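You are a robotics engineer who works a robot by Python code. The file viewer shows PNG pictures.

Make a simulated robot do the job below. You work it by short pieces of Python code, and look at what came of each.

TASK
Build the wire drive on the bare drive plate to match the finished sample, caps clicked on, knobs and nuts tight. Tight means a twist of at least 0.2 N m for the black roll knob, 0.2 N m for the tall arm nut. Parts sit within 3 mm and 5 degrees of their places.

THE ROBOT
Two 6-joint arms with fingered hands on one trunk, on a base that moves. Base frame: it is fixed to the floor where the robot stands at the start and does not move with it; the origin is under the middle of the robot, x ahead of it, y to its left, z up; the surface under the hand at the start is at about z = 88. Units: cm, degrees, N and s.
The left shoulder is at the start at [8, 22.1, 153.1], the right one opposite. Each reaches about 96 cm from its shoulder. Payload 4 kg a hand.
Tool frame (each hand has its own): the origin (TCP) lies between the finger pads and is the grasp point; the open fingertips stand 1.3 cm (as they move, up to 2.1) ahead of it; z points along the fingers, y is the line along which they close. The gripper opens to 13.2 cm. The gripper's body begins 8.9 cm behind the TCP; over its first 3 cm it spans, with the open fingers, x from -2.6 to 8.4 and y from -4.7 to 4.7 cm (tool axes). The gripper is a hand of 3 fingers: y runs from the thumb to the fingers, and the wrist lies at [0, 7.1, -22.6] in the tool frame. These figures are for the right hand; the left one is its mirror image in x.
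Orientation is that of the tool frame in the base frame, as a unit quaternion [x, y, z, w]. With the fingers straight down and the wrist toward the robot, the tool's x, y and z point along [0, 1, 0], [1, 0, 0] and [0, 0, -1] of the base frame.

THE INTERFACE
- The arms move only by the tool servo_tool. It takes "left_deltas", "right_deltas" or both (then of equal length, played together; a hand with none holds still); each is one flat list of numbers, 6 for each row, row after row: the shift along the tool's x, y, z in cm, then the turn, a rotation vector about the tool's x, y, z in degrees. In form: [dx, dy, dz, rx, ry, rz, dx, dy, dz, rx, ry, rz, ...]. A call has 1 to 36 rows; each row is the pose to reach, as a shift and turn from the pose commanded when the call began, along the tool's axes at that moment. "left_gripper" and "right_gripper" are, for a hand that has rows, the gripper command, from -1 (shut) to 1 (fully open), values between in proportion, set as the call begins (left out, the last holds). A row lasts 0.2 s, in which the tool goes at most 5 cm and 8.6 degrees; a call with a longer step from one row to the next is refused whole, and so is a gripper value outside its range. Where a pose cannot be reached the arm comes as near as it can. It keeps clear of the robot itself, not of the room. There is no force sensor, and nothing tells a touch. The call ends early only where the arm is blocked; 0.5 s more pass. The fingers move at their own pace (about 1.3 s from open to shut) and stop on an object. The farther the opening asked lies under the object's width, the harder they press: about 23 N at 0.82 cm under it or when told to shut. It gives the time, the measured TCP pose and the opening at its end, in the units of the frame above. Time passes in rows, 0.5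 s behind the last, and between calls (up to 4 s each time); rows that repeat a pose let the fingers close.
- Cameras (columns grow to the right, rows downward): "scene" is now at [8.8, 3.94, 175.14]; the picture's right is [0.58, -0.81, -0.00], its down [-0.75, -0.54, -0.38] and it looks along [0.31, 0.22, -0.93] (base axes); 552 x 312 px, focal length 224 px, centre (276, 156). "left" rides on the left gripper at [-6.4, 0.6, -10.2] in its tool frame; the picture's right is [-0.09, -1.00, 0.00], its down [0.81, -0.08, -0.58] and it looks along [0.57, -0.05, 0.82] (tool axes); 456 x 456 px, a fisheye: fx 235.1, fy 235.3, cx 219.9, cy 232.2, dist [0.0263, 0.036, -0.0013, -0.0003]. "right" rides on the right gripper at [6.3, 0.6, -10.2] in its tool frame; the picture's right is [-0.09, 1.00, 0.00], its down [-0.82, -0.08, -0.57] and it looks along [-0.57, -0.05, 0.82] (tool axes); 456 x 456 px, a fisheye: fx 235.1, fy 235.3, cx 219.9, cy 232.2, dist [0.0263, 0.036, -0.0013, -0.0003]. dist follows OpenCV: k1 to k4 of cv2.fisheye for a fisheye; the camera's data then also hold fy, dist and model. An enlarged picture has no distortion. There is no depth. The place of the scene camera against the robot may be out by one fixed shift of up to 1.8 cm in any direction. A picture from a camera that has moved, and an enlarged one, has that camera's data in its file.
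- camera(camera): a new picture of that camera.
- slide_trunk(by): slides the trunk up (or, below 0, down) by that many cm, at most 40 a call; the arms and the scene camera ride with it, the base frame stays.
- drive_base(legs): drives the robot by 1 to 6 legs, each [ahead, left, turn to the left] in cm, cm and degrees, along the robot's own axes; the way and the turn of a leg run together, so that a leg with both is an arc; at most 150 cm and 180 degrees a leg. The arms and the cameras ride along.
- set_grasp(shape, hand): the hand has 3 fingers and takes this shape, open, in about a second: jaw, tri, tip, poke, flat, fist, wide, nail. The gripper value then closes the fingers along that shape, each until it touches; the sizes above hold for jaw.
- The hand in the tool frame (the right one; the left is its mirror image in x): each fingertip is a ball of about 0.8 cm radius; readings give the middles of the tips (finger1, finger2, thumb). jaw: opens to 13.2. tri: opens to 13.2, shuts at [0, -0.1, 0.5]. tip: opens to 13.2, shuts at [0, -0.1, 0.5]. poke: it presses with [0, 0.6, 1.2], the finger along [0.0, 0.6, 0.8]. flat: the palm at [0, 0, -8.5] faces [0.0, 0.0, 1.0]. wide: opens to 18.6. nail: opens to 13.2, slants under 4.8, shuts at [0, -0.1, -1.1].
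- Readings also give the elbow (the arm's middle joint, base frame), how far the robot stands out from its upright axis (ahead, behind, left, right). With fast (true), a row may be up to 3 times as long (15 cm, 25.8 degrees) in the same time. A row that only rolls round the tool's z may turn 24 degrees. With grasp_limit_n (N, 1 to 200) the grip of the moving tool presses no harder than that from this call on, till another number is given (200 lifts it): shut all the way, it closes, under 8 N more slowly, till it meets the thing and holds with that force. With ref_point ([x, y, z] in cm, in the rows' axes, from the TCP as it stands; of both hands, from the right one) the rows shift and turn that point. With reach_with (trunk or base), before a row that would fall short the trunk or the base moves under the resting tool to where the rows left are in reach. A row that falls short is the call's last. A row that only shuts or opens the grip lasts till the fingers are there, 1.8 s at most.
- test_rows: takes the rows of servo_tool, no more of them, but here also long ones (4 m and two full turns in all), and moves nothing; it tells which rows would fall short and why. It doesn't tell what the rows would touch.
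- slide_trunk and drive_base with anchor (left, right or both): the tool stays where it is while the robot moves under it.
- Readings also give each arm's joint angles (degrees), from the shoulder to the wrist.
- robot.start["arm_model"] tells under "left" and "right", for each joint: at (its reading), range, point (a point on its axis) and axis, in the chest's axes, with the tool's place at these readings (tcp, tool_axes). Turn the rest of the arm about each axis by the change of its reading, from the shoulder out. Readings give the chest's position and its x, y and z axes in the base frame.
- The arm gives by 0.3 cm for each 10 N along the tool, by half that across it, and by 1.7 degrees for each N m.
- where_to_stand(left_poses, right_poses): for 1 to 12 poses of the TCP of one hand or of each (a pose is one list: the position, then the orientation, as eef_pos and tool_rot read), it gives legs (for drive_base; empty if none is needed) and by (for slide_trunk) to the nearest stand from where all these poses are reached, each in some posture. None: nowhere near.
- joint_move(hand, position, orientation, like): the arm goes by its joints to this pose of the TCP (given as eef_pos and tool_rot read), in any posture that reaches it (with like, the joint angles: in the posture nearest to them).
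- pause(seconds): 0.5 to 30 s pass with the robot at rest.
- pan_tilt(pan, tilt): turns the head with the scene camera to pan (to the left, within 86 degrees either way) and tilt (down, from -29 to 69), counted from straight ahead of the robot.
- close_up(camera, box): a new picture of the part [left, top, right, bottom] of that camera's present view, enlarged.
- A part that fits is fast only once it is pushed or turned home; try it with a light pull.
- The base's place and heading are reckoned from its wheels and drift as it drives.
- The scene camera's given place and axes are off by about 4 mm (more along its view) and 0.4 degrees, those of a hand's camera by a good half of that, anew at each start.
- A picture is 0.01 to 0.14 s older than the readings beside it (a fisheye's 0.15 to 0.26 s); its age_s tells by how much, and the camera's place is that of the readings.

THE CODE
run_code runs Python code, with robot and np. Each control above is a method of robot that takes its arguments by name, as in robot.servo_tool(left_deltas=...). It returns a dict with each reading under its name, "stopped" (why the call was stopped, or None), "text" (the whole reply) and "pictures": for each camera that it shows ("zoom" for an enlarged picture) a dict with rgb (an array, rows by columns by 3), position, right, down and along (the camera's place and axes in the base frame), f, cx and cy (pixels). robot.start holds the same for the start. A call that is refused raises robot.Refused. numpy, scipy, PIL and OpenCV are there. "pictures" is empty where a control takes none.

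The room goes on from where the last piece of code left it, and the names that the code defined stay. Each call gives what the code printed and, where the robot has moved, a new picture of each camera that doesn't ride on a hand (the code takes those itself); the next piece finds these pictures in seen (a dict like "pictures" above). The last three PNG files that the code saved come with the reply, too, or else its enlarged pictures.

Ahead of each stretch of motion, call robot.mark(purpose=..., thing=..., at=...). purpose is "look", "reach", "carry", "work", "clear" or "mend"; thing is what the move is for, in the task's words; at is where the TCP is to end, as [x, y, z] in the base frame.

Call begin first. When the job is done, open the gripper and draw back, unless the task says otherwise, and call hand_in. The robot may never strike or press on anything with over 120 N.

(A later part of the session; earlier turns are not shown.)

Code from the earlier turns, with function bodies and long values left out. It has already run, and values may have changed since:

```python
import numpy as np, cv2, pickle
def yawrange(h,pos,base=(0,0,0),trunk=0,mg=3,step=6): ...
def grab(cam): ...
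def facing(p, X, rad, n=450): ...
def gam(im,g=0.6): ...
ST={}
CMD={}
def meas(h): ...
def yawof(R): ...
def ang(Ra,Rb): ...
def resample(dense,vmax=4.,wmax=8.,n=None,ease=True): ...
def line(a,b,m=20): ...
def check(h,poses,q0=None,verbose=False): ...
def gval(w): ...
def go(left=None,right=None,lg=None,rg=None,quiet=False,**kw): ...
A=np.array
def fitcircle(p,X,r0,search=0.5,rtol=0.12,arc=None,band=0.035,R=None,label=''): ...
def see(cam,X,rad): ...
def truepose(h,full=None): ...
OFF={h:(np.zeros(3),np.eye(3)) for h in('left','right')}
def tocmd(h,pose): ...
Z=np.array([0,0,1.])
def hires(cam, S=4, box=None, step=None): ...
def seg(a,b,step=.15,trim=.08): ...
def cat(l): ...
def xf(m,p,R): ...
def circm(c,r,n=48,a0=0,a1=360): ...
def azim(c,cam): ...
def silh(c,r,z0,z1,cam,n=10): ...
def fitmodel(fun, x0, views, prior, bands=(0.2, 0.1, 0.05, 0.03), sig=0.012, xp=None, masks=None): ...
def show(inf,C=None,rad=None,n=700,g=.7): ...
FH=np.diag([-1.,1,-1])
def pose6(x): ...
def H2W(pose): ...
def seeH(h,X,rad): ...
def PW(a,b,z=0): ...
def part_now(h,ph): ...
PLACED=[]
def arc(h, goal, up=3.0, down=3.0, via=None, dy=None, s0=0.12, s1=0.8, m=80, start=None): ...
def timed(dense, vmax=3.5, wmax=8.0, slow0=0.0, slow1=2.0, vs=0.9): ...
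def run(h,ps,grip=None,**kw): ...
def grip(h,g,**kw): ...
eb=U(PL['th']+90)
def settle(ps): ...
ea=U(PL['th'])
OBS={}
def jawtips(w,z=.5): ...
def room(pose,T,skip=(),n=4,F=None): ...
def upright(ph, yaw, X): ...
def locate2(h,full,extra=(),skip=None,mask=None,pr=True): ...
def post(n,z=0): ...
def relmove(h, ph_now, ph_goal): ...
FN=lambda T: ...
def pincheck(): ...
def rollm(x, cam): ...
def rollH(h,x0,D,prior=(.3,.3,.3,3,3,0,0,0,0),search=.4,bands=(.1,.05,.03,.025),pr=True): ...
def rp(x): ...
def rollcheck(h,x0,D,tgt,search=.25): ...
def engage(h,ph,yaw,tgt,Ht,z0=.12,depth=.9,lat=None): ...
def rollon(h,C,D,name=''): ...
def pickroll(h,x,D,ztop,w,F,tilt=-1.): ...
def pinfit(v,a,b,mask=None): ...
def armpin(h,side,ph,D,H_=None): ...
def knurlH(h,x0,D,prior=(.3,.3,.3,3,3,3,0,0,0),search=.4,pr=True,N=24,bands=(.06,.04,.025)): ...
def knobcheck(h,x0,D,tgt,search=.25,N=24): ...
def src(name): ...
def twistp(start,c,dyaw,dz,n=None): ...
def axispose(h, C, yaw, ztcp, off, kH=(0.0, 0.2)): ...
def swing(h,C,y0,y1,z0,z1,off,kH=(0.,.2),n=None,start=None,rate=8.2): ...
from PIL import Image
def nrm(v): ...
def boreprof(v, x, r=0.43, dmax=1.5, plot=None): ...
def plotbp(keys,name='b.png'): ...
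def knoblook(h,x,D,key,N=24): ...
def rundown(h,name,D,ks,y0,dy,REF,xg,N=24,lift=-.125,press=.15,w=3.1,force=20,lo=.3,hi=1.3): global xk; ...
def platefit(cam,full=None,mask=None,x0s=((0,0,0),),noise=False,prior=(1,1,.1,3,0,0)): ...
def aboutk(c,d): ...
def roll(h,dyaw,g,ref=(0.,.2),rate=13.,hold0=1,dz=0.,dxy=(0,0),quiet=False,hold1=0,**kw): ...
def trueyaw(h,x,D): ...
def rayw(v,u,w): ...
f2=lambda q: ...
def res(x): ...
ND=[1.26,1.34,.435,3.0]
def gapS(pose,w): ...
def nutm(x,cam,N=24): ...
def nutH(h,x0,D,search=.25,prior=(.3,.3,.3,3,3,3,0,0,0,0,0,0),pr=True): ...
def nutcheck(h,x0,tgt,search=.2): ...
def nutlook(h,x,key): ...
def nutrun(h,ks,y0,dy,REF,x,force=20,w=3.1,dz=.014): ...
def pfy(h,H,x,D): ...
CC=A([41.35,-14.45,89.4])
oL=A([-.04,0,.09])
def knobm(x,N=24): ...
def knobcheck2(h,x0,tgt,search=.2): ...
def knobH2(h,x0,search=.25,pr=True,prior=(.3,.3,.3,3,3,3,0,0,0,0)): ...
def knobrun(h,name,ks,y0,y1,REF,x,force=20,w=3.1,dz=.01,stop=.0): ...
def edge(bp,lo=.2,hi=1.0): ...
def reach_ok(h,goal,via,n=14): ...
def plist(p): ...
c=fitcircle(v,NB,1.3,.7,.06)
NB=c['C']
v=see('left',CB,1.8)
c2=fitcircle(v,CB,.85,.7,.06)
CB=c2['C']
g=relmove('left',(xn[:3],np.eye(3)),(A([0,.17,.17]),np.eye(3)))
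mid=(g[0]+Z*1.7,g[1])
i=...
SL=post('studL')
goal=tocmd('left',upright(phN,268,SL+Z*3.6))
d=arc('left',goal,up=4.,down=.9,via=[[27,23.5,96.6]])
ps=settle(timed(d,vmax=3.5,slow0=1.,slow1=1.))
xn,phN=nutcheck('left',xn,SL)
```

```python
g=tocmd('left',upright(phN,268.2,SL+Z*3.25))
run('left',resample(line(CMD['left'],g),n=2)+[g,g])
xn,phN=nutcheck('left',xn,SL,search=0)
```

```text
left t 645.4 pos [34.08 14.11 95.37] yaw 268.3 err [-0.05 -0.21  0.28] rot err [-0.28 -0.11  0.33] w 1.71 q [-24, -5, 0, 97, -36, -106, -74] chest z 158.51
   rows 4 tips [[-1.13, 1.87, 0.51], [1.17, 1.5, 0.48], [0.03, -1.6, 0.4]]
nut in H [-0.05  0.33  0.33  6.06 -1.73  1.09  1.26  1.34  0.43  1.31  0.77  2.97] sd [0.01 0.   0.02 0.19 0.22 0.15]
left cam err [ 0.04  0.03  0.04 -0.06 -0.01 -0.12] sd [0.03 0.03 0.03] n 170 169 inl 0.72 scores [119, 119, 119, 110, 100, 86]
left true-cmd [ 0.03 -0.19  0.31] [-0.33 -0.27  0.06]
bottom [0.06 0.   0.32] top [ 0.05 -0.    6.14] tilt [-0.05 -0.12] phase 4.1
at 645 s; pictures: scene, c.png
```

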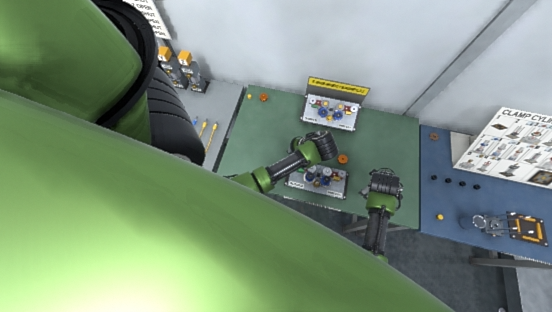

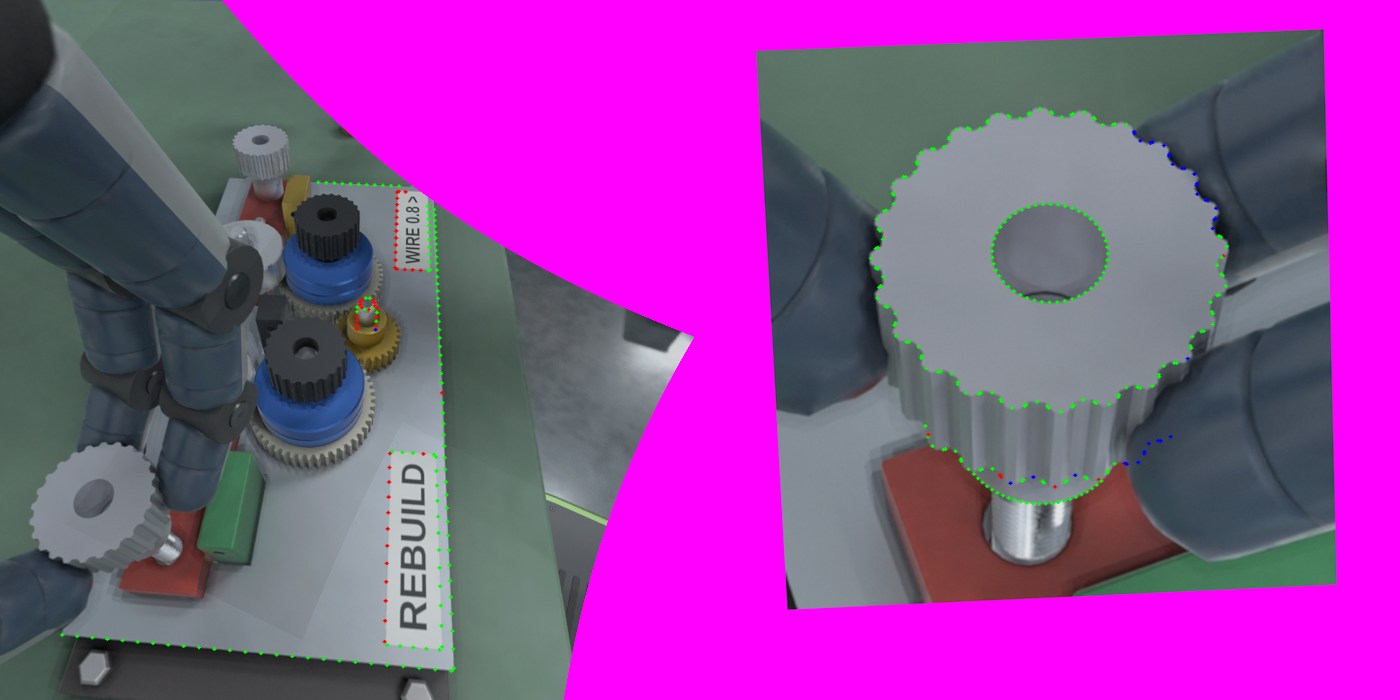

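```python
p,R=CMD['left'];p1=p-ea*.05-Z*.15
run('left',[(p1,R)]+[(p1-Z*d,R) for d in(.2,.42,.65,.65)])
xn,phN=nutcheck('left',xn,SL,search=0)
```

```text
left t 646.6 pos [34.13 14.29 94.53] yaw 268.3 err [ 0.02 -0.08  0.24] rot err [-0.28 -0.11  0.33] w 1.72 q [-24, -5, 0, 95, -36, -105, -73] chest z 158.51
   rows 5 tips [[-1.21, 1.77, 0.53], [1.17, 1.5, 0.48], [0.03, -1.6, 0.4]]
nut in H [-0.05  0.33  0.34  6.05 -1.77  1.08  1.26  1.34  0.43  1.31  0.77  2.97] sd [0.01 0.   0.02 0.19 0.22 0.15]
left cam err [-0.05 -0.11  0.06 -0.07 -0.03  0.02] sd [0.03 0.03 0.04] n 155 153 inl 0.76 scores [110, 110, 110, 110, 102, 89]
left true-cmd [ 0.05 -0.14  0.32] [-0.27 -0.18  0.2 ]
bottom [-0.03  0.04 -0.47] top [-0.03  0.03  5.35] tilt [ 0.04 -0.03] phase 4.2
at 647 s; pictures: scene, c.png
```

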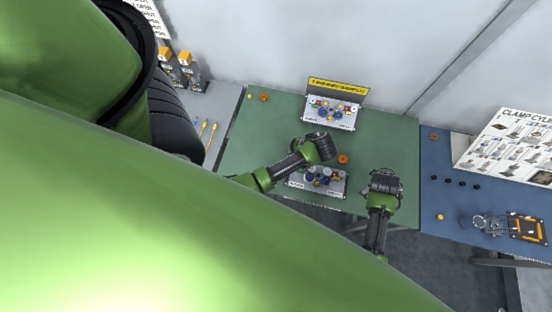

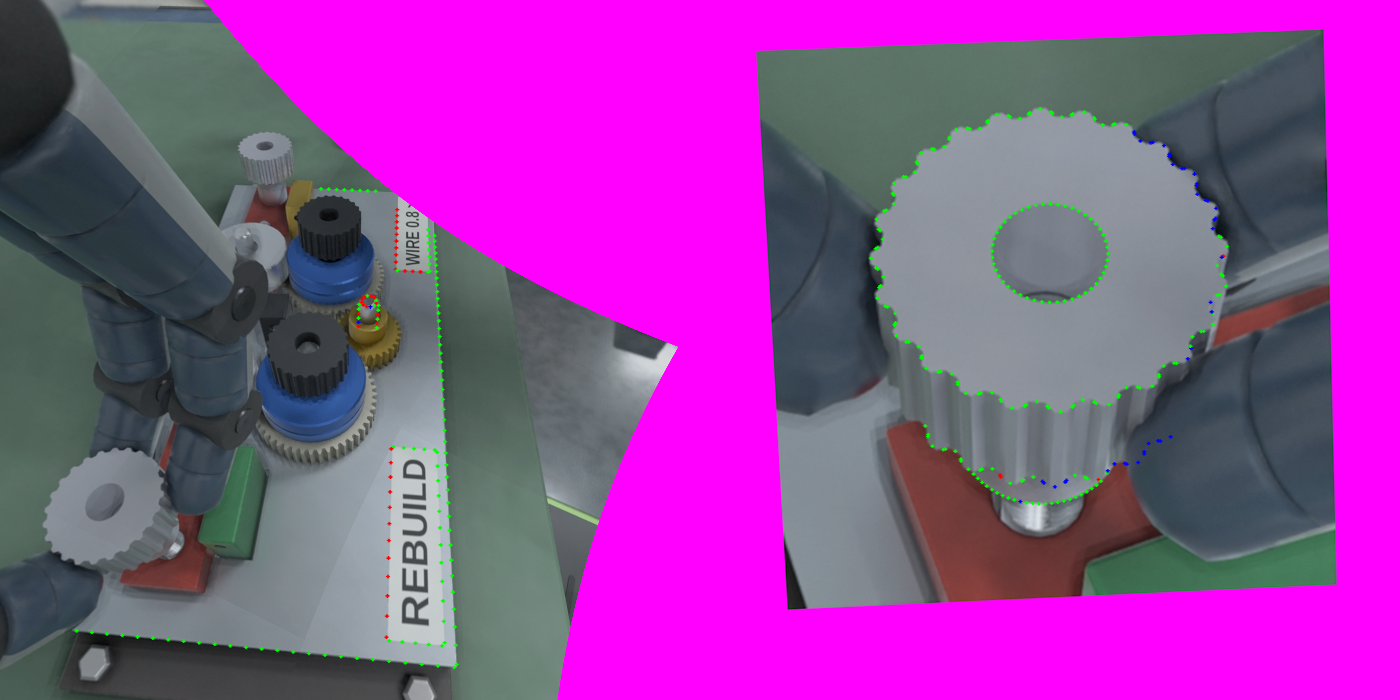

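```python
p,R=CMD['left'];p1=p+ea*.02-eb*.025
run('left',[(p1-Z*d,R) for d in(.25,.55,.85,1.02,1.02)])
xn,phN=nutcheck('left',xn,SL,search=0)
p,R=H2W(CMD['left']);cN=p+R@phN[0]
ps=twistp(CMD['left'],cN,-92,0,n=13);print(check('left',ps)[0],max(ang(a[1],b[1]) for a,b in zip(ps[:-1],ps[1:])),[room((p+OFF['left'][0],R),ST['left_fingertips'],n=1) for p,R in ps[::2]])
```

```text
left t 648.0 pos [34.12 14.16 93.52] yaw 268.2 err [ 0.03 -0.18  0.25] rot err [-0.05 -0.23  0.21] w 1.77 q [-24, -5, 0, 94, -36, -104, -72] chest z 158.51
   rows 5 tips [[-1.21, 1.77, 0.53], [1.17, 1.32, 0.53], [-0.01, -1.63, 0.35]]
nut in H [-0.04  0.29  0.44  5.3  -1.51  0.91  1.26  1.34  0.43  1.31  0.77  2.97] sd [0.01 0.   0.02 0.19 0.22 0.14]
left cam err [ 0.01 -0.2   0.09 -0.02  0.06  0.  ] sd [0.03 0.03 0.03] n 137 134 inl 0.76 scores [97, 97, 97, 84, 84, 68]
left true-cmd [ 0.04 -0.2   0.27] [-0.22 -0.36  0.24]
bottom [ 0.01 -0.02 -1.44] top [ 0.   -0.02  4.38] tilt [-0.17 -0.03] phase 3.5
9.099510966399436 8.280658528893069 [[(0.08, 'green')], [(0.08, 'green')], [(0.09, 'green')], [(0.34, 'green')], [(0.05, 'green')], [(0.02, 'green')], [(0.02, 'green')]]
at 648 s; pictures: scene, c.png
```

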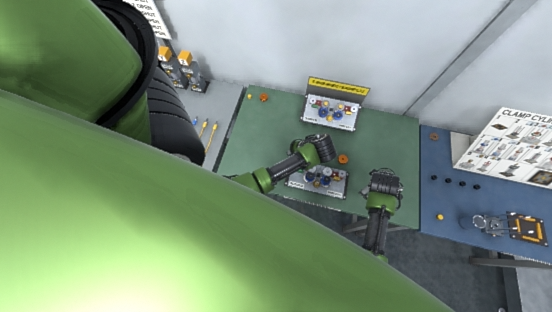

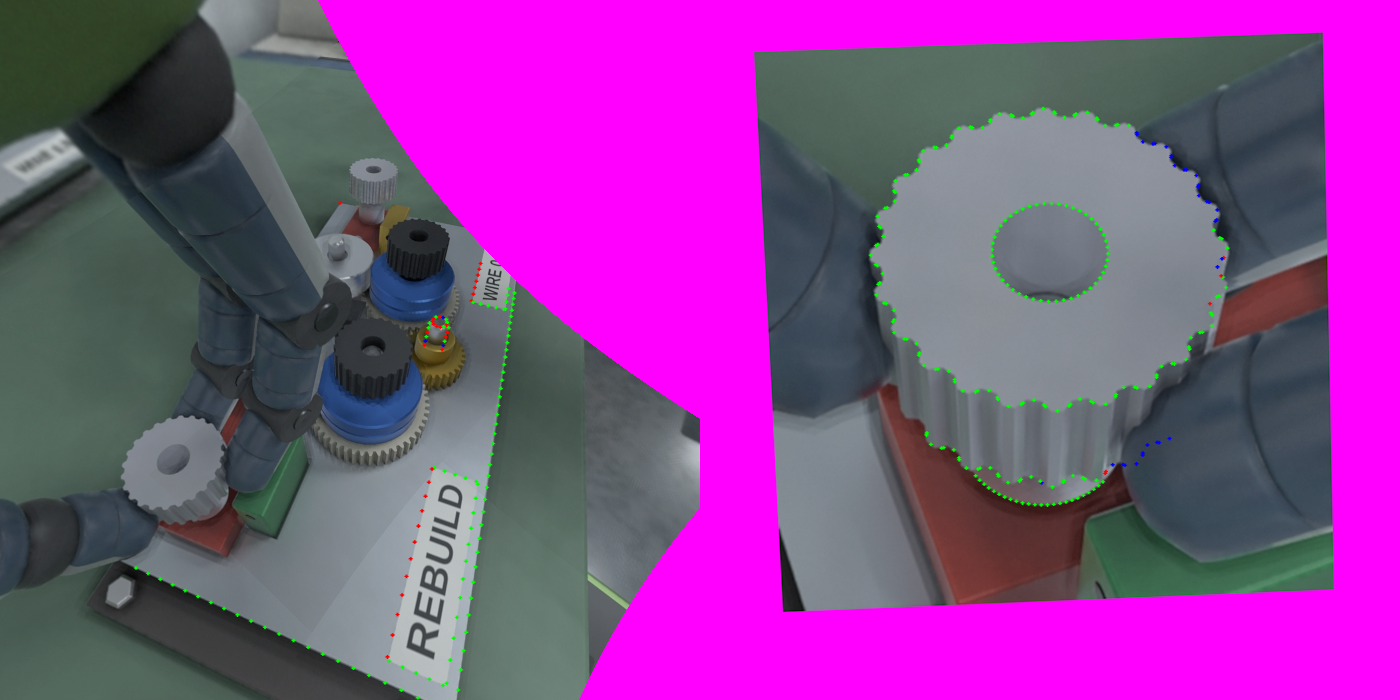

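```python
Hr=hires('right');il=locate2('right',Hr)
v=see('right',PW(7.6,0,1.2),2.2)
def boxm(x):
    a0,a1,b0,b1,z=x;return cat([seg(PW(a1,b0,z),PW(a1,b1,z),8,.1),seg(PW(a0,b0,z),PW(a1,b0,z),12,.1),seg(PW(a0,b1,z),PW(a1,b1,z),12,.1),seg(PW(a1,b0,0),PW(a1,b1,0),8,.1),seg(PW(a0,b0,z),PW(a0,b1,z),8,.1),seg(PW(a1,b0,0),PW(a1,b0,z),10,.1),seg(PW(a1,b1,1.1),PW(a1,b1,z),6,.1)])
x,sd,inf=fitmodel(lambda x,k:boxm(x),[6.4,8.8,-.55,.55,2.2],[v],(.1,.1,.1,.1,.3),bands=(.15,.08,.04));print(x,sd)
Image.fromarray(show(inf[0],g=.8,rad=2.2)).save('c.png')
```

```text
right cam err [-0.06 -0.03 -0.06 -0.03  0.04 -0.02] sd [0.07 0.15 0.13] n 22 22 inl 0.95 scores [18, 18, 18, 18, 18, 9]
[ 6.43  8.81 -0.54  0.55  2.31] [0.04 0.01 0.01 0.01 0.02]
at 648 s; pictures: c.png
```

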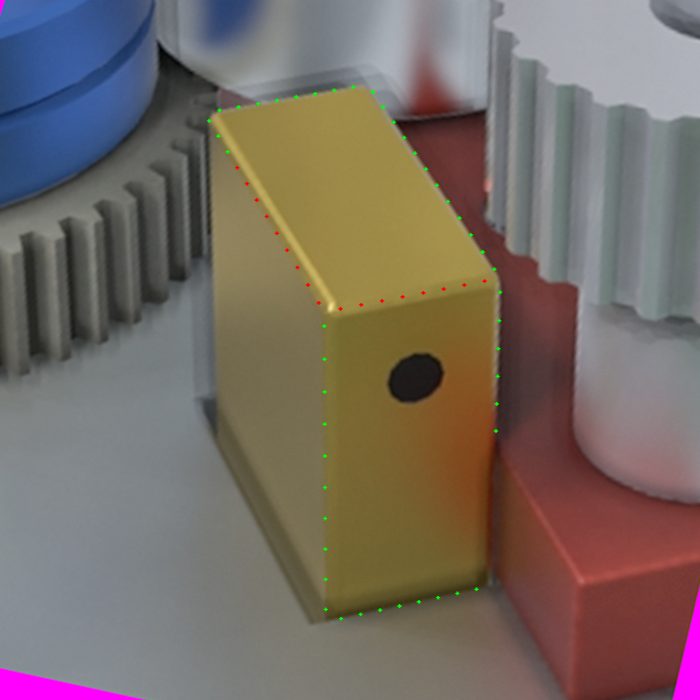

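```python
oL2=A([.03,-.16,.1])
robot.mark(purpose="work",thing="tall arm nut",at=[float(SL[0]),float(SL[1]),93.8])
g=axispose('left',SL,279,93.85,oL2,kH=(0,.2))
p,R=CMD['left'];ps=[CMD['left'],(p+Z*.3,R)]+resample(line((p+Z*.3,R),g),n=2)+[g,g]
run('left',ps,gval(3.1))
xn,phN=nutcheck('left',[0,.2,.2,0,0,0],SL,search=.25)
print([room((p+OFF['left'][0],R),jawtips(3.1),n=1) for p,R in twistp(CMD['left'],SL,-104,0)[::2]],[(y,np.round(check('left',twistp(CMD['left'],SL,y-279,0))[0],1)) for y in(283,281,175,173,171)])
```

```text
left t 650.2 pos [34.05 13.97 93.78] yaw 279.1 err [-0.07 -0.25  0.03] rot err [0.11 0.01 0.06] w 3.18 q [-25, -3, 0, 92, -35, -110, -62] chest z 158.51
   rows 6 tips [[-1.18, 2.28, 0.56], [1.16, 2.32, 0.5], [0.03, -2.4, 0.42]]
nut in H [ 0.06  0.19  0.2  10.11  0.12 -0.1   1.26  1.34  0.43  1.31  0.77  2.97] sd [0.01 0.   0.02 0.17 0.21 0.14]
left cam err [-0.03  0.1   0.01 -0.1  -0.02 -0.27] sd [0.02 0.03 0.02] n 138 136 inl 0.84 scores [111, 111, 111, 111, 76, 76]
left true-cmd [ 0.06 -0.15  0.07] [ 0.01 -0.14 -0.48]
bottom [-0.02 -0.02 -1.4 ] top [-0.02 -0.02  4.42] tilt [-0.13 -0.06] phase 3.6
[[(0.32, 'green')], [(0.32, 'green')], [(0.32, 'green')], [(0.32, 'green')], [(0.32, 'green')], [(0.32, 'green')], [(0.32, 'green')], [(0.32, 'green')]] [(283, np.float64(2.9)), (281, np.float64(3.8)), (175, np.float64(7.4)), (173, np.float64(4.1)), (171, np.float64(0.8))]
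at 650 s; pictures: scene, c.png
```

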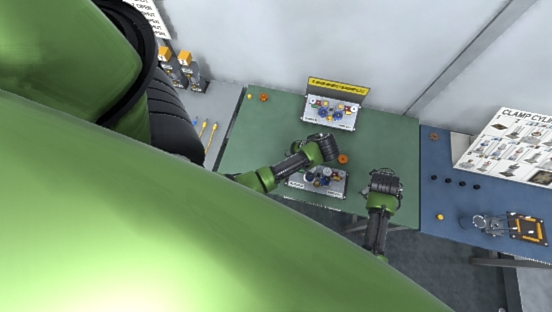

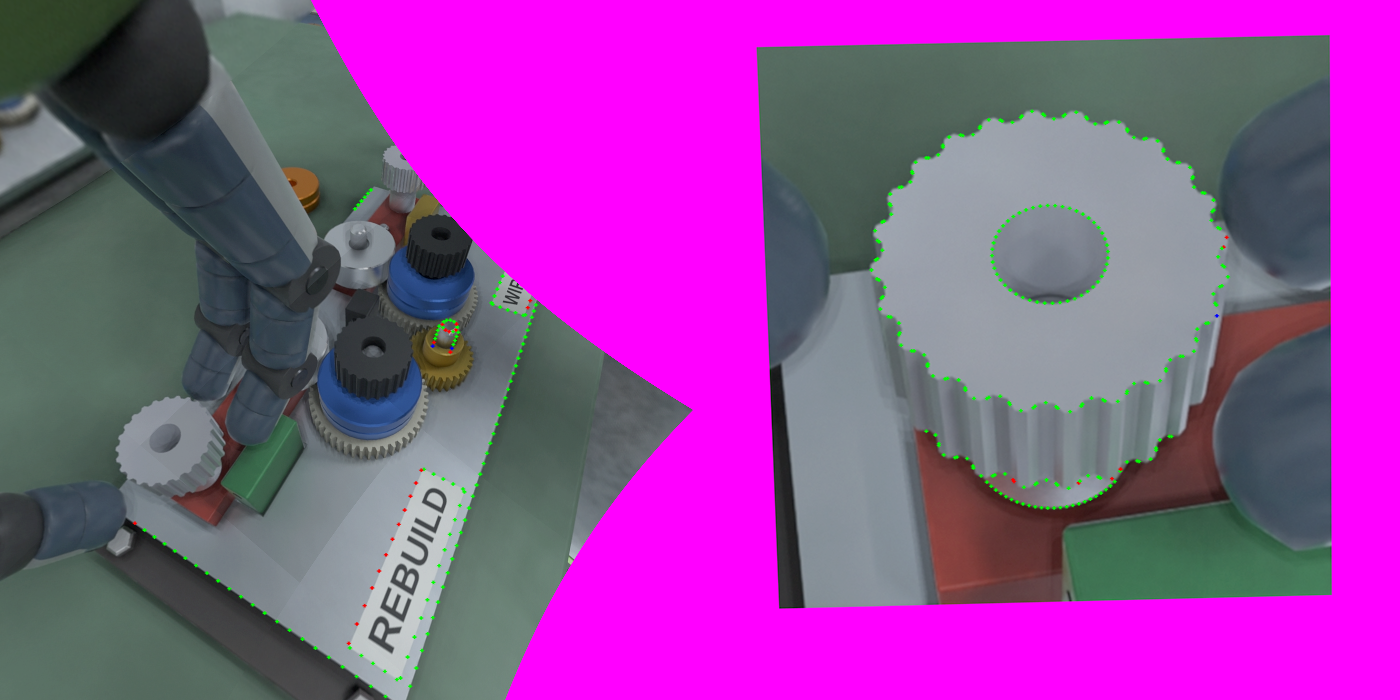

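```python
REFL=(-.03,.2)
roll('left',173-279,-1,REFL,rate=12,hold0=1,dz=.16,quiet=True,grasp_limit_n=16)
x_,i=nutlook('left',xn,'1b')
roll('left',109,gval(3.1),REFL,rate=17,hold0=0,dz=-.13,quiet=True)
xn,i=nutrun('left',range(2,6),282,109,REFL,x_,dz=.012)
Image.fromarray(show(i,g=.8,rad=2.9)).save('c.png')
```

```text
1b in H [ 0.03  0.23  0.22 11.27  0.17 -0.09] yaw 173.0 lag 0.03 err [ 0.01 -0.26  0.26] top z 4.47 w 1.83
2a in H [ 0.14  0.11  0.05  9.52  0.02 -0.44] yaw 281.9 lag -0.07 err [ 0.09 -0.11  0.11] top z 4.28 w 2.95
2b in H [0.09 0.25 0.11 9.37 0.18 0.01] yaw 173.1 lag 0.11 err [ 0.07 -0.33  0.12] top z 4.35 w 1.65
   stroke 2 phase change -0.1
3a in H [ 0.08  0.13  0.06  5.99  0.1  -0.1 ] yaw 281.9 lag -0.07 err [ 0.05 -0.2   0.22] top z 4.39 w 3.19
3b in H [ 0.05  0.2   0.1   7.97  0.09 -0.2 ] yaw 172.9 lag -0.06 err [-0.13 -0.27  0.05] top z 4.26 w 1.83
   stroke 3 phase change 2.0
4a in H [ 0.12  0.23  0.11  4.56 -0.09 -0.35] yaw 281.9 lag -0.07 err [ 0.04 -0.08  0.2 ] top z 4.41 w 3.06
4b in H [ 0.04  0.27  0.12  4.5   0.19 -0.05] yaw 172.8 lag -0.22 err [-0.06 -0.33 -0.01] top z 4.21 w 1.79
   stroke 4 phase change -0.1
5a in H [ 0.04  0.14  0.04  2.16  0.04 -0.37] yaw 281.7 lag -0.29 err [-0.13 -0.24  0.13] top z 4.25 w 3.07
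5b in H [ 0.    0.22  0.1   0.92  0.14 -0.31] yaw 172.8 lag -0.22 err [ 0.07 -0.29  0.01] top z 4.19 w 1.83
   stroke 5 phase change -1.2
at 679 s; pictures: scene, c.png
```

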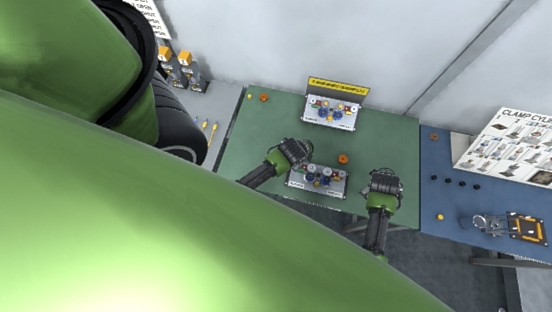

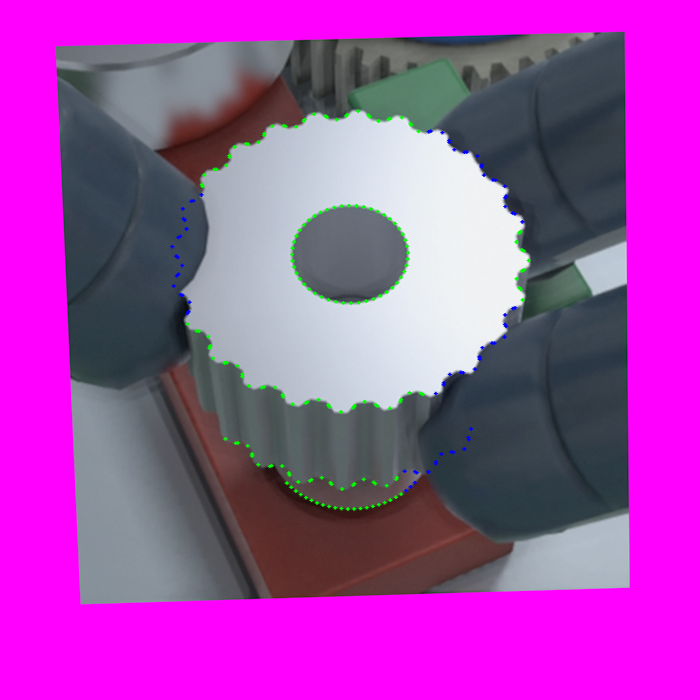

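```python
def nutrun(h,ks,y0,dy,REF,x,force=20,w=3.1,dz=.014):
    for k in ks:
        y=yawof(CMD[h][1])
        if abs(y-y0)>5: roll(h,y0-y,gval(w),REF,rate=17,hold0=0,dz=dz,quiet=True)
        xa,_=nutlook(h,x,'%da'%k)
        roll(h,y0-dy-yawof(CMD[h][1]),-1,REF,rate=14,hold0=1,quiet=True,grasp_limit_n=force)
        x,i=nutlook(h,xa,'%db'%k);dph=(x[3]-xa[3]+7.5)%15-7.5;print('   stroke',k,'phase change %.1f'%dph)
        if not(-4.<dph<3.3) or x[2]<-.2: break
    return x,i
xn,i=nutrun('left',range(6,14),282,109,REFL,xn,dz=.017)
Image.fromarray(show(i,g=.8,rad=2.9)).save('c.png');print(CMD['left'][0][2]-89.6)
```

```text
6a in H [ 0.07  0.15 -0.02 12.07 -0.07 -0.05] yaw 282.1 lag 0.06 err [ 0.06 -0.16  0.11] top z 4.16 w 2.96
6b in H [ 0.04  0.26  0.06 13.16 -0.07  0.04] yaw 173.1 lag 0.11 err [ 0.06 -0.23 -0.01] top z 4.12 w 1.62
   stroke 6 phase change 1.1
7a in H [ 0.08  0.12 -0.03 11.47 -0.1  -0.13] yaw 281.9 lag -0.07 err [ 0.04 -0.21  0.09] top z 4.11 w 3.03
7b in H [ 0.02  0.24  0.02 10.2   0.03 -0.14] yaw 173.0 lag 0.03 err [-0.05 -0.2  -0.03] top z 4.04 w 1.78
   stroke 7 phase change -1.3
8a in H [ 0.09  0.13 -0.01  8.48  0.08 -0.23] yaw 281.8 lag -0.18 err [ 0.12 -0.18  0.28] top z 4.30 w 3.24
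8b in H [ 0.06  0.21  0.01  7.44  0.09 -0.07] yaw 172.9 lag -0.13 err [ 0.02 -0.27 -0.01] top z 4.03 w 1.79
   stroke 8 phase change -1.0
9a in H [ 0.02  0.13 -0.04  5.32 -0.02 -0.43] yaw 282.2 lag 0.17 err [-0.03 -0.23  0.13] top z 4.11 w 3.07
9b in H [ 0.01  0.24 -0.02  4.51  0.2  -0.23] yaw 173.1 lag 0.11 err [-0.05 -0.23  0.11] top z 4.11 w 1.62
   stroke 9 phase change -0.8
10a in H [ 0.08  0.24 -0.12  0.43  0.16 -0.04] yaw 282.2 lag 0.17 err [ 0.1  -0.16  0.13] top z 4.01 w 3.31
10b in H [ 0.06  0.28 -0.01  1.08  0.35 -0.18] yaw 173.0 lag 0.03 err [ 0.03 -0.38 -0.02] top z 3.97 w 1.88
   stroke 10 phase change 0.7
11a in H [ 0.12  0.19 -0.09 13.94  0.05 -0.34] yaw 281.9 lag -0.07 err [ 0.16 -0.02  0.01] top z 3.90 w 3.15
11b in H [ 0.06  0.2  -0.03 12.76  0.1   0.13] yaw 173.0 lag 0.03 err [-0.09 -0.2   0.11] top z 4.06 w 1.75
   stroke 11 phase change -1.2
12a in H [ 0.13  0.16 -0.16  9.44  0.08 -0.37] yaw 281.9 lag -0.07 err [ 0.03 -0.15  0.14] top z 3.95 w 2.95
12b in H [ 0.05  0.26 -0.12  9.69  0.19 -0.11] yaw 172.7 lag -0.29 err [ 0.1  -0.2   0.08] top z 3.93 w 1.59
   stroke 12 phase change 0.2
13a in H [ 0.05  0.18 -0.17  6.08  0.28 -0.09] yaw 281.9 lag -0.07 err [-0.07 -0.08 -0.02] top z 3.76 w 3.04
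13b in H [ 0.04  0.26 -0.08  6.71  0.18  0.02] yaw 172.9 lag -0.13 err [ 0.09 -0.31  0.05] top z 3.92 w 1.66
   stroke 13 phase change 0.6
3.948000000000036
at 730 s; pictures: scene, c.png
```

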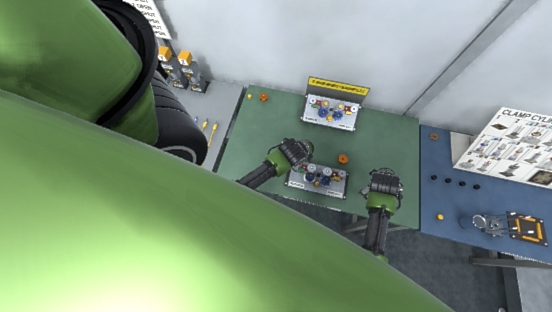

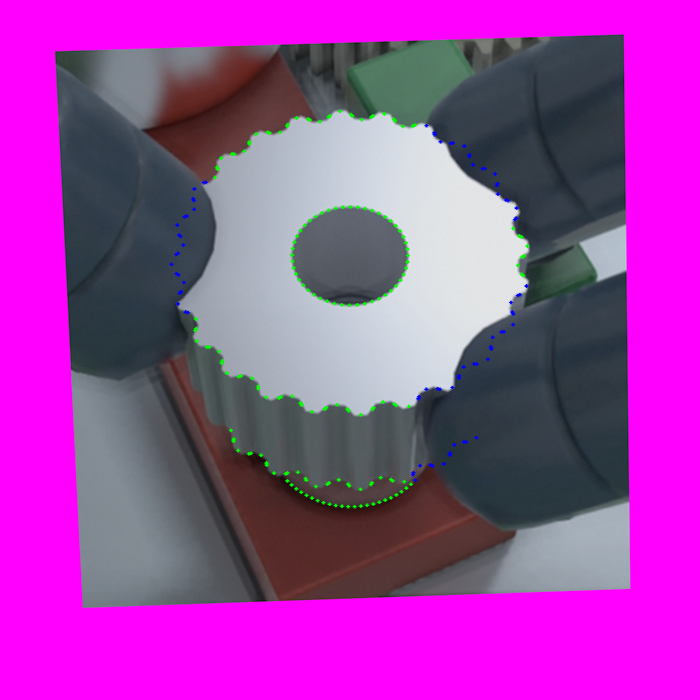

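```python
roll('left',109,gval(3.1),REFL,rate=17,hold0=0,dz=.01,quiet=True)
xa,_=nutlook('left',xn,'14a')
roll('left',-82.5,-1,REFL,rate=12,hold0=1,quiet=True,hold1=1,grasp_limit_n=40)
xb,i=nutlook('left',xa,'14b');print('phase change',(xb[3]-xa[3]+7.5)%15-7.5,ST['left_fingertips'])
roll('left',-22.5,-1,REFL,rate=8,hold0=0,quiet=True,hold1=2)
xc,i=nutlook('left',xb,'14c');print('phase change',(xc[3]-xb[3]+7.5)%15-7.5,ST['left_fingertips'])
Image.fromarray(show(i,g=.8,rad=2.9)).save('c.png')
```

```text
14a in H [ 0.02  0.21 -0.16  2.51  0.12  0.19] yaw 282.1 lag 0.06 err [-0.04 -0.21  0.13] top z 3.91 w 3.16
14b in H [ 0.05  0.24 -0.12  6.59 -0.11  0.06] yaw 199.5 lag 0.04 err [ 0.03 -0.25  0.08] top z 3.90 w 1.81
phase change 4.085457688778034 [[-1.21, 1.69, 0.52], [1.27, 1.55, 0.49], [-0.01, -1.59, 0.26]]
14c in H [ 0.04  0.25 -0.11 10.38  0.09 -0.05] yaw 177.4 lag 0.41 err [ 0.12 -0.15  0.07] top z 3.90 w 1.81
phase change 3.783137851387373 [[-1.21, 1.69, 0.52], [1.27, 1.55, 0.49], [-0.01, -1.59, 0.26]]
at 737 s; pictures: scene, c.png
```

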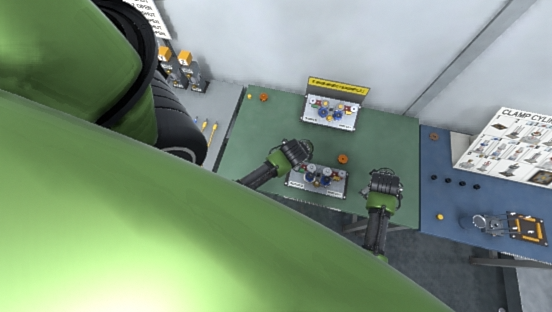

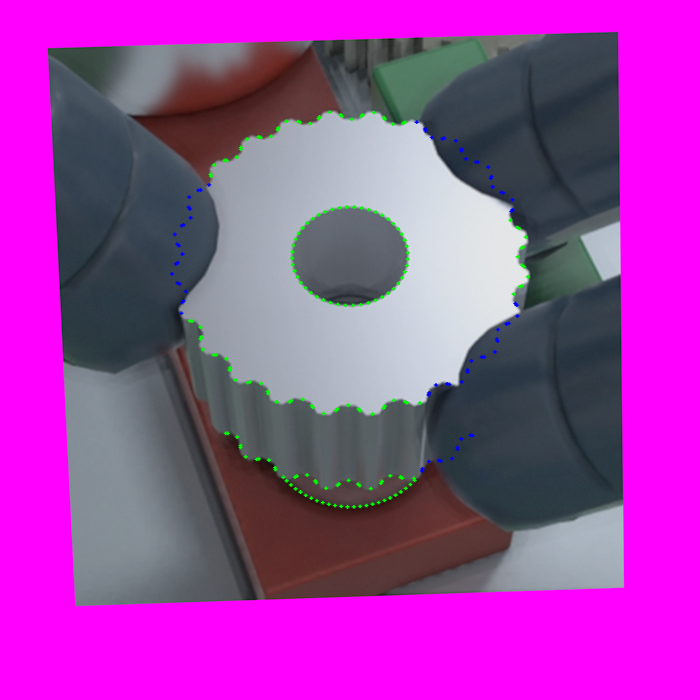

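```python
H1=hires('left');y1=yawof(meas('left')[1]);ya,i1=pfy('left',H1,xc,ND)
go(left=[CMD['left']]*2,lg=gval(3.1))
xe,i=nutlook('left',xc,'14d');H2=hires('left');yb,i2=pfy('left',H2,xe,ND)
print('spring',ya-yb,'N m',(ya-yb)/1.7,'reading',y1-yawof(meas('left')[1]),'phases',(ya+xc[3])%15,(yb+xe[3])%15)
xn,phN=nutcheck('left',xe,SL,search=0)
```

```text
left plate [ 35.81   4.71  89.5  291.    -0.05   0.04] d [ 0.01 -0.11 -0.1  -0.75] sd [0.01 0.01 0.02 0.04] scores [78, 77, 77, 77, 76, 60, 17]
left t 738.8 pos [34.37 13.82 93.64] yaw 177.1 err [ 0.05 -0.16  0.1 ] rot err [-0.25 -0.24  0.08] w 3.16 q [-18, -18, 0, 106, -12, -48, -160] chest z 158.53
14d in H [-0.07  0.34 -0.2  11.72  0.4  -0.12] yaw 177.1 lag 0.08 err [ 0.05 -0.16  0.1 ] top z 3.84 w 3.16
left plate [ 35.72   4.71  89.54 291.75   0.05   0.09] d [-0.08 -0.1  -0.06 -0.01] sd [0.01 0.01 0.02 0.04] scores [81, 80, 75, 75, 75, 64, 18]
spring 1.0688362505865427 N m 0.6287272062273781 reading 0.3232991712807518 phases 8.53753962417835 8.813990790234328
nut in H [-0.07  0.34 -0.2  11.72  0.39 -0.12  1.26  1.34  0.43  1.31  0.77  2.97] sd [0.01 0.   0.02 0.17 0.21 0.14]
left cam err [ 0.06  0.11  0.04 -0.04 -0.09  0.01] sd [0.03 0.02 0.04] n 120 117 inl 0.85 scores [75, 75, 75, 59, 59, 49]
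left true-cmd [ 0.18 -0.1   0.23] [-0.3  -0.35  0.04]
bottom [ 0.04 -0.04 -1.86] top [ 0.03 -0.03  3.96] tilt [-0.16  0.03] phase 8.8
at 739 s; pictures: scene, c.png
```

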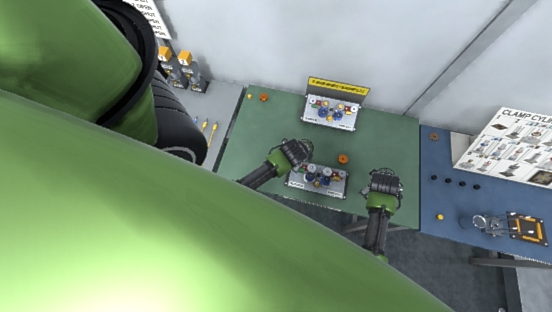

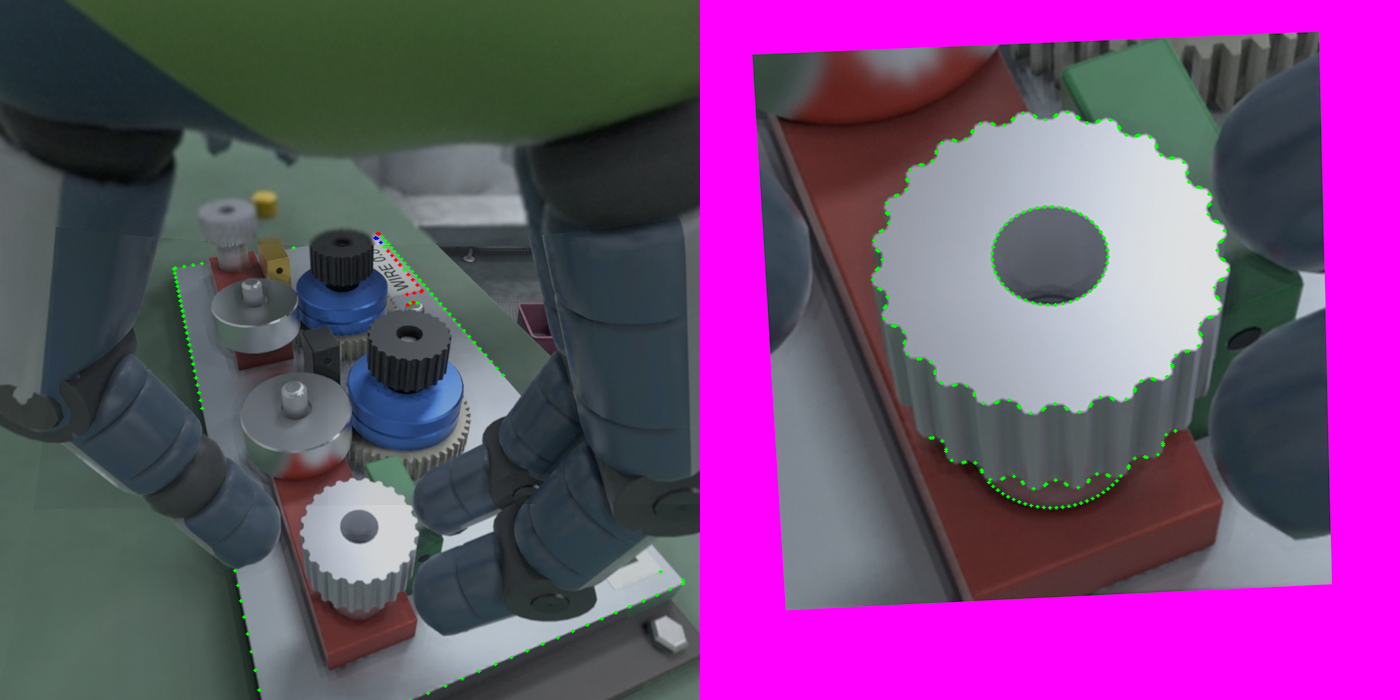

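```python
robot.mark(purpose="work",thing="tall arm nut",at=list(map(float,CMD['left'][0])))
roll('left',48,gval(3.1),REFL,rate=16,hold0=0,dz=.04,dxy=(.04,.07),quiet=True)
xa,_=nutlook('left',xn,'15a')
roll('left',-22.5,-1,REFL,rate=9,hold0=1,quiet=True,hold1=1,grasp_limit_n=40)
xb,i=nutlook('left',xa,'15b');print('phase change',(xb[3]-xa[3]+7.5)%15-7.5,ST['left_fingertips'])
roll('left',-22.5,-1,REFL,rate=8,hold0=0,quiet=True,hold1=2)
xc,i=nutlook('left',xb,'15c');print('phase change',(xc[3]-xb[3]+7.5)%15-7.5,ST['left_fingertips'])
H1=hires('left');y1=yawof(meas('left')[1]);ya,i1=pfy('left',H1,xc,ND);print('world phase',(ya+xc[3])%15)
Image.fromarray(show(i,g=.8,rad=2.9)).save('c.png')
```

```text
15a in H [ 0.04  0.19 -0.11  9.79  0.28 -0.16] yaw 225.1 lag 0.08 err [ 0.12 -0.06  0.2 ] top z 3.99 w 3.24
15b in H [ 0.19  0.27 -0.07 13.06 -0.12 -0.  ] yaw 202.3 lag -0.17 err [ 0.18 -0.31  0.17] top z 4.00 w 1.62
phase change 3.272840883646303 [[-1.15, 1.79, 0.53], [1.19, 1.31, 0.4], [-0.05, -1.47, 0.26]]
15c in H [ 0.38  0.33 -0.08  4.22 -0.01 -0.16] yaw 180.6 lag 0.65 err [ 0.19 -0.6  -0.01] top z 3.81 w 1.65
phase change 6.157119910646575 [[-1.15, 2.05, 0.58], [1.26, 1.14, 0.3], [-0.05, -1.47, 0.26]]
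left plate [ 35.73   4.64  89.62 290.75  -0.05  -0.  ] d [-0.07 -0.18  0.02 -1.  ] sd [0.01 0.01 0.01 0.03] scores [80, 78, 63, 63, 48, 39, 23]
world phase 5.8734238529414995
at 744 s; pictures: scene, c.png
```

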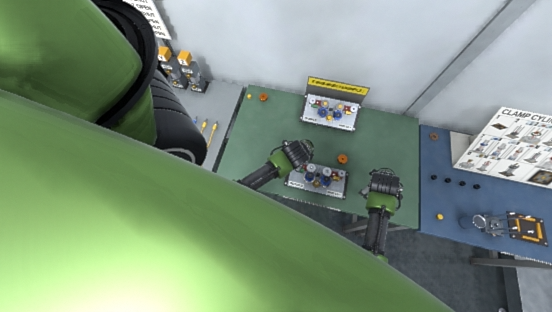

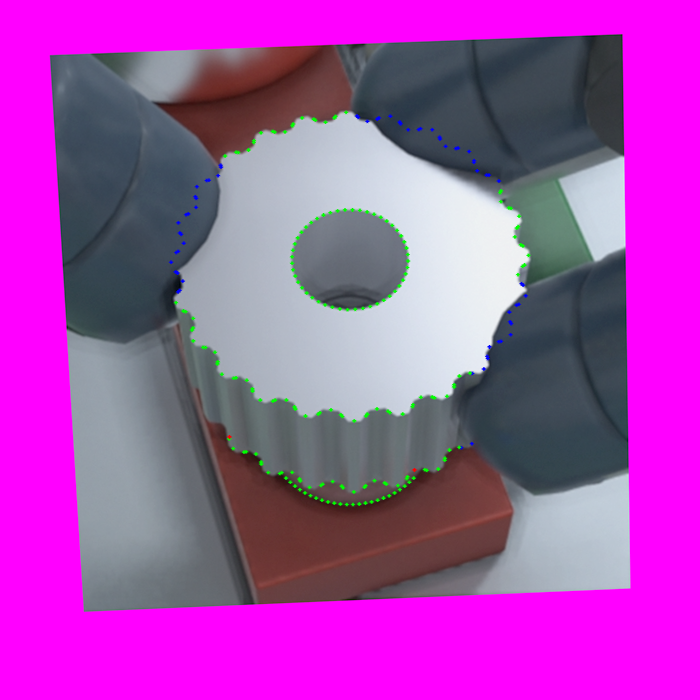

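```python
OBS['nutL']=('c',-9.,1.85,1.35,1.,4.03);PLACED.append(((-10.4,.45,1.),(-7.6,3.25,4.05)))
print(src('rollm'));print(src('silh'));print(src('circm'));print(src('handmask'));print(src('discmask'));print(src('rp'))
grab('right');p,R=H2W(truepose('right'));x0=R.T@(CC-p);print(x0)
v=seeH('right',x0-Z*.6,1.6);Image.fromarray(gam(facing(v,x0-Z*.6,1.6,800),.9)).save('c.png')
```

```text
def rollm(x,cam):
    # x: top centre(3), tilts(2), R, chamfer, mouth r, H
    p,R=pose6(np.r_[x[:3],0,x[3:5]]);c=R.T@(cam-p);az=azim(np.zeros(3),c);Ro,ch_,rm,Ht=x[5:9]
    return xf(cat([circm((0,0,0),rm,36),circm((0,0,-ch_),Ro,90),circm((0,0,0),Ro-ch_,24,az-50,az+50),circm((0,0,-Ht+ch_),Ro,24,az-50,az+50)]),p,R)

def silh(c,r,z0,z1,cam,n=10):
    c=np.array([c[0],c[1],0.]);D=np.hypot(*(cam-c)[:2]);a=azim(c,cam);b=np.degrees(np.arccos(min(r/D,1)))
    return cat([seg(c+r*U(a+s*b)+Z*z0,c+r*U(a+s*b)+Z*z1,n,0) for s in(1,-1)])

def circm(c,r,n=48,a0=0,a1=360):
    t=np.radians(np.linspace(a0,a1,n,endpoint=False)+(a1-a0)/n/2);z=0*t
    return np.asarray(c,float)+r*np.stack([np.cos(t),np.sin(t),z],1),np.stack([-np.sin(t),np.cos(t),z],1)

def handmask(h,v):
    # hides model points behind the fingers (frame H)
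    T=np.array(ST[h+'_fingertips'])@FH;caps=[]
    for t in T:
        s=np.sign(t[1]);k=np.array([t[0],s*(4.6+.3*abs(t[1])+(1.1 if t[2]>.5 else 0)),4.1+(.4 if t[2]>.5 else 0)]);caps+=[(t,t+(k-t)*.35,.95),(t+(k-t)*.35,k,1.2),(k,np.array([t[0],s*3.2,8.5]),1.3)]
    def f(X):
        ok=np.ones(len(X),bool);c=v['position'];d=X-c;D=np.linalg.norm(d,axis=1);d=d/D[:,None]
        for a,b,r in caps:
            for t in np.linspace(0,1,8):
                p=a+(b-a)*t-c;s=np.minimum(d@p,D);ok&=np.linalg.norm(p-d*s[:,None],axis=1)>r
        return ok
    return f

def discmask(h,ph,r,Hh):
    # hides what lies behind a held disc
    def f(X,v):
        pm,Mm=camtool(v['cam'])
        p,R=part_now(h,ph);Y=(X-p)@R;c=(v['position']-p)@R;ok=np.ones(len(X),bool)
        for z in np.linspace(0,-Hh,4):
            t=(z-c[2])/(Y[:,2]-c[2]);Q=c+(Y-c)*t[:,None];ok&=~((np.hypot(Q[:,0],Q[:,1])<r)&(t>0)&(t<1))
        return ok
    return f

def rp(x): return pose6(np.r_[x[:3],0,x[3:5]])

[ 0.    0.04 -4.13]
at 744 s; pictures: c.png
```

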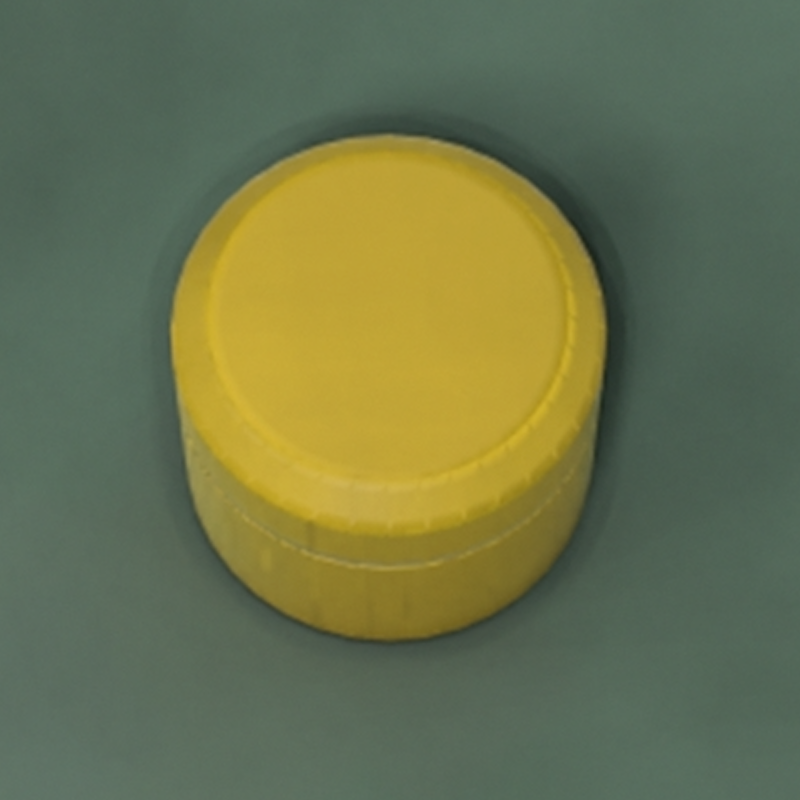

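```python
def capm(x,cam,bottom=True):
    # x: top centre(3), tilts(2), R, chamfer depth, top r, H, seam
    p,R=pose6(np.r_[x[:3],0,x[3:5]]);c=R.T@(cam-p);az=azim(np.zeros(3),c);Ro,ch_,rt,Ht,sm=x[5:10]
    l=[circm((0,0,-ch_),Ro,50,az+85,az+275),circm((0,0,-ch_),Ro,16,az-60,az+60),circm((0,0,0),rt,36),silh(np.zeros(3),Ro,-Ht+.1,-ch_-.1,c,10),circm((0,0,-sm),Ro,14,az-50,az+50)]
    if bottom: l.append(circm((0,0,-Ht),Ro,36,az-75,az+75))
    return xf(cat(l),p,R)
def capH(h,x0,D=None,prior=(.3,.3,.3,4,4,0,0,0,0,0),bands=(.25,.12,.06,.035,.025),pr=True,zs=(0,)):
    D=CD if D is None else D;x0=np.r_[x0[:5]].astype(float);v=seeH(h,x0[:3]-Z*.6,1.5);hm=handmask2(h,v);best=None
    for dz in zs:
        u=(x0[:3]-v['position']);u/=abs(u[2])
        x,sd,inf=fitmodel(lambda x,k:capm(x,v['position']),np.r_[x0[:3]+u*dz,x0[3:],D],[v],prior,bands=bands,masks=[hm]);i=inf[0];sc=(i['w']*(np.abs(i['e'])<.012)).sum()
        if best is None or sc>best[0]: best=(sc,x,sd,i)
    sc,x,sd,i=best
    if pr: print('cap in H',np.round(x,3),'sd',np.round(sd[:5],2),'inl %.2f'%(np.abs(i['e'][i['w']>0])<.015).mean(),'n',(i['w']>0).sum())
    return x,i
def handmask2(h,v,r0=.78):
    T=np.array(ST[h+'_fingertips'])@FH;caps=[]
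    for t in T:
        s=np.sign(t[1]);k=np.array([t[0],s*(4.6+.3*abs(t[1])),4.1]);caps+=[(t,t+(k-t)*.35,r0)]
    def f(X):
        ok=np.ones(len(X),bool);c=v['position'];d=X-c;D=np.linalg.norm(d,axis=1);d=d/D[:,None]
        for a,b,r in caps:
            for t in np.linspace(0,1,8):
                p=a+(b-a)*t-c;s=np.minimum(d@p,D);ok&=np.linalg.norm(p-d*s[:,None],axis=1)>r
        return ok
    return f
CD=[.85,.16,.7,1.5,.5]
xc,i=capH('right',[0,0.04,-4.13,0,0],prior=(.3,.3,.3,.2,.2,0,.05,.05,.2,.1));print(part_now('right',rp(xc))[0])
Image.fromarray(show(i,g=.9,rad=1.5)).save('c.png')
```

```text
cap in H [ 0.08  0.07 -4.15 -0.   -0.06  0.85  0.07  0.83  1.25  0.47] sd [0.02 0.   0.05 0.18 0.19] inl 0.98 n 172
[ 41.33 -14.37  89.38]
at 744 s; pictures: c.png
```

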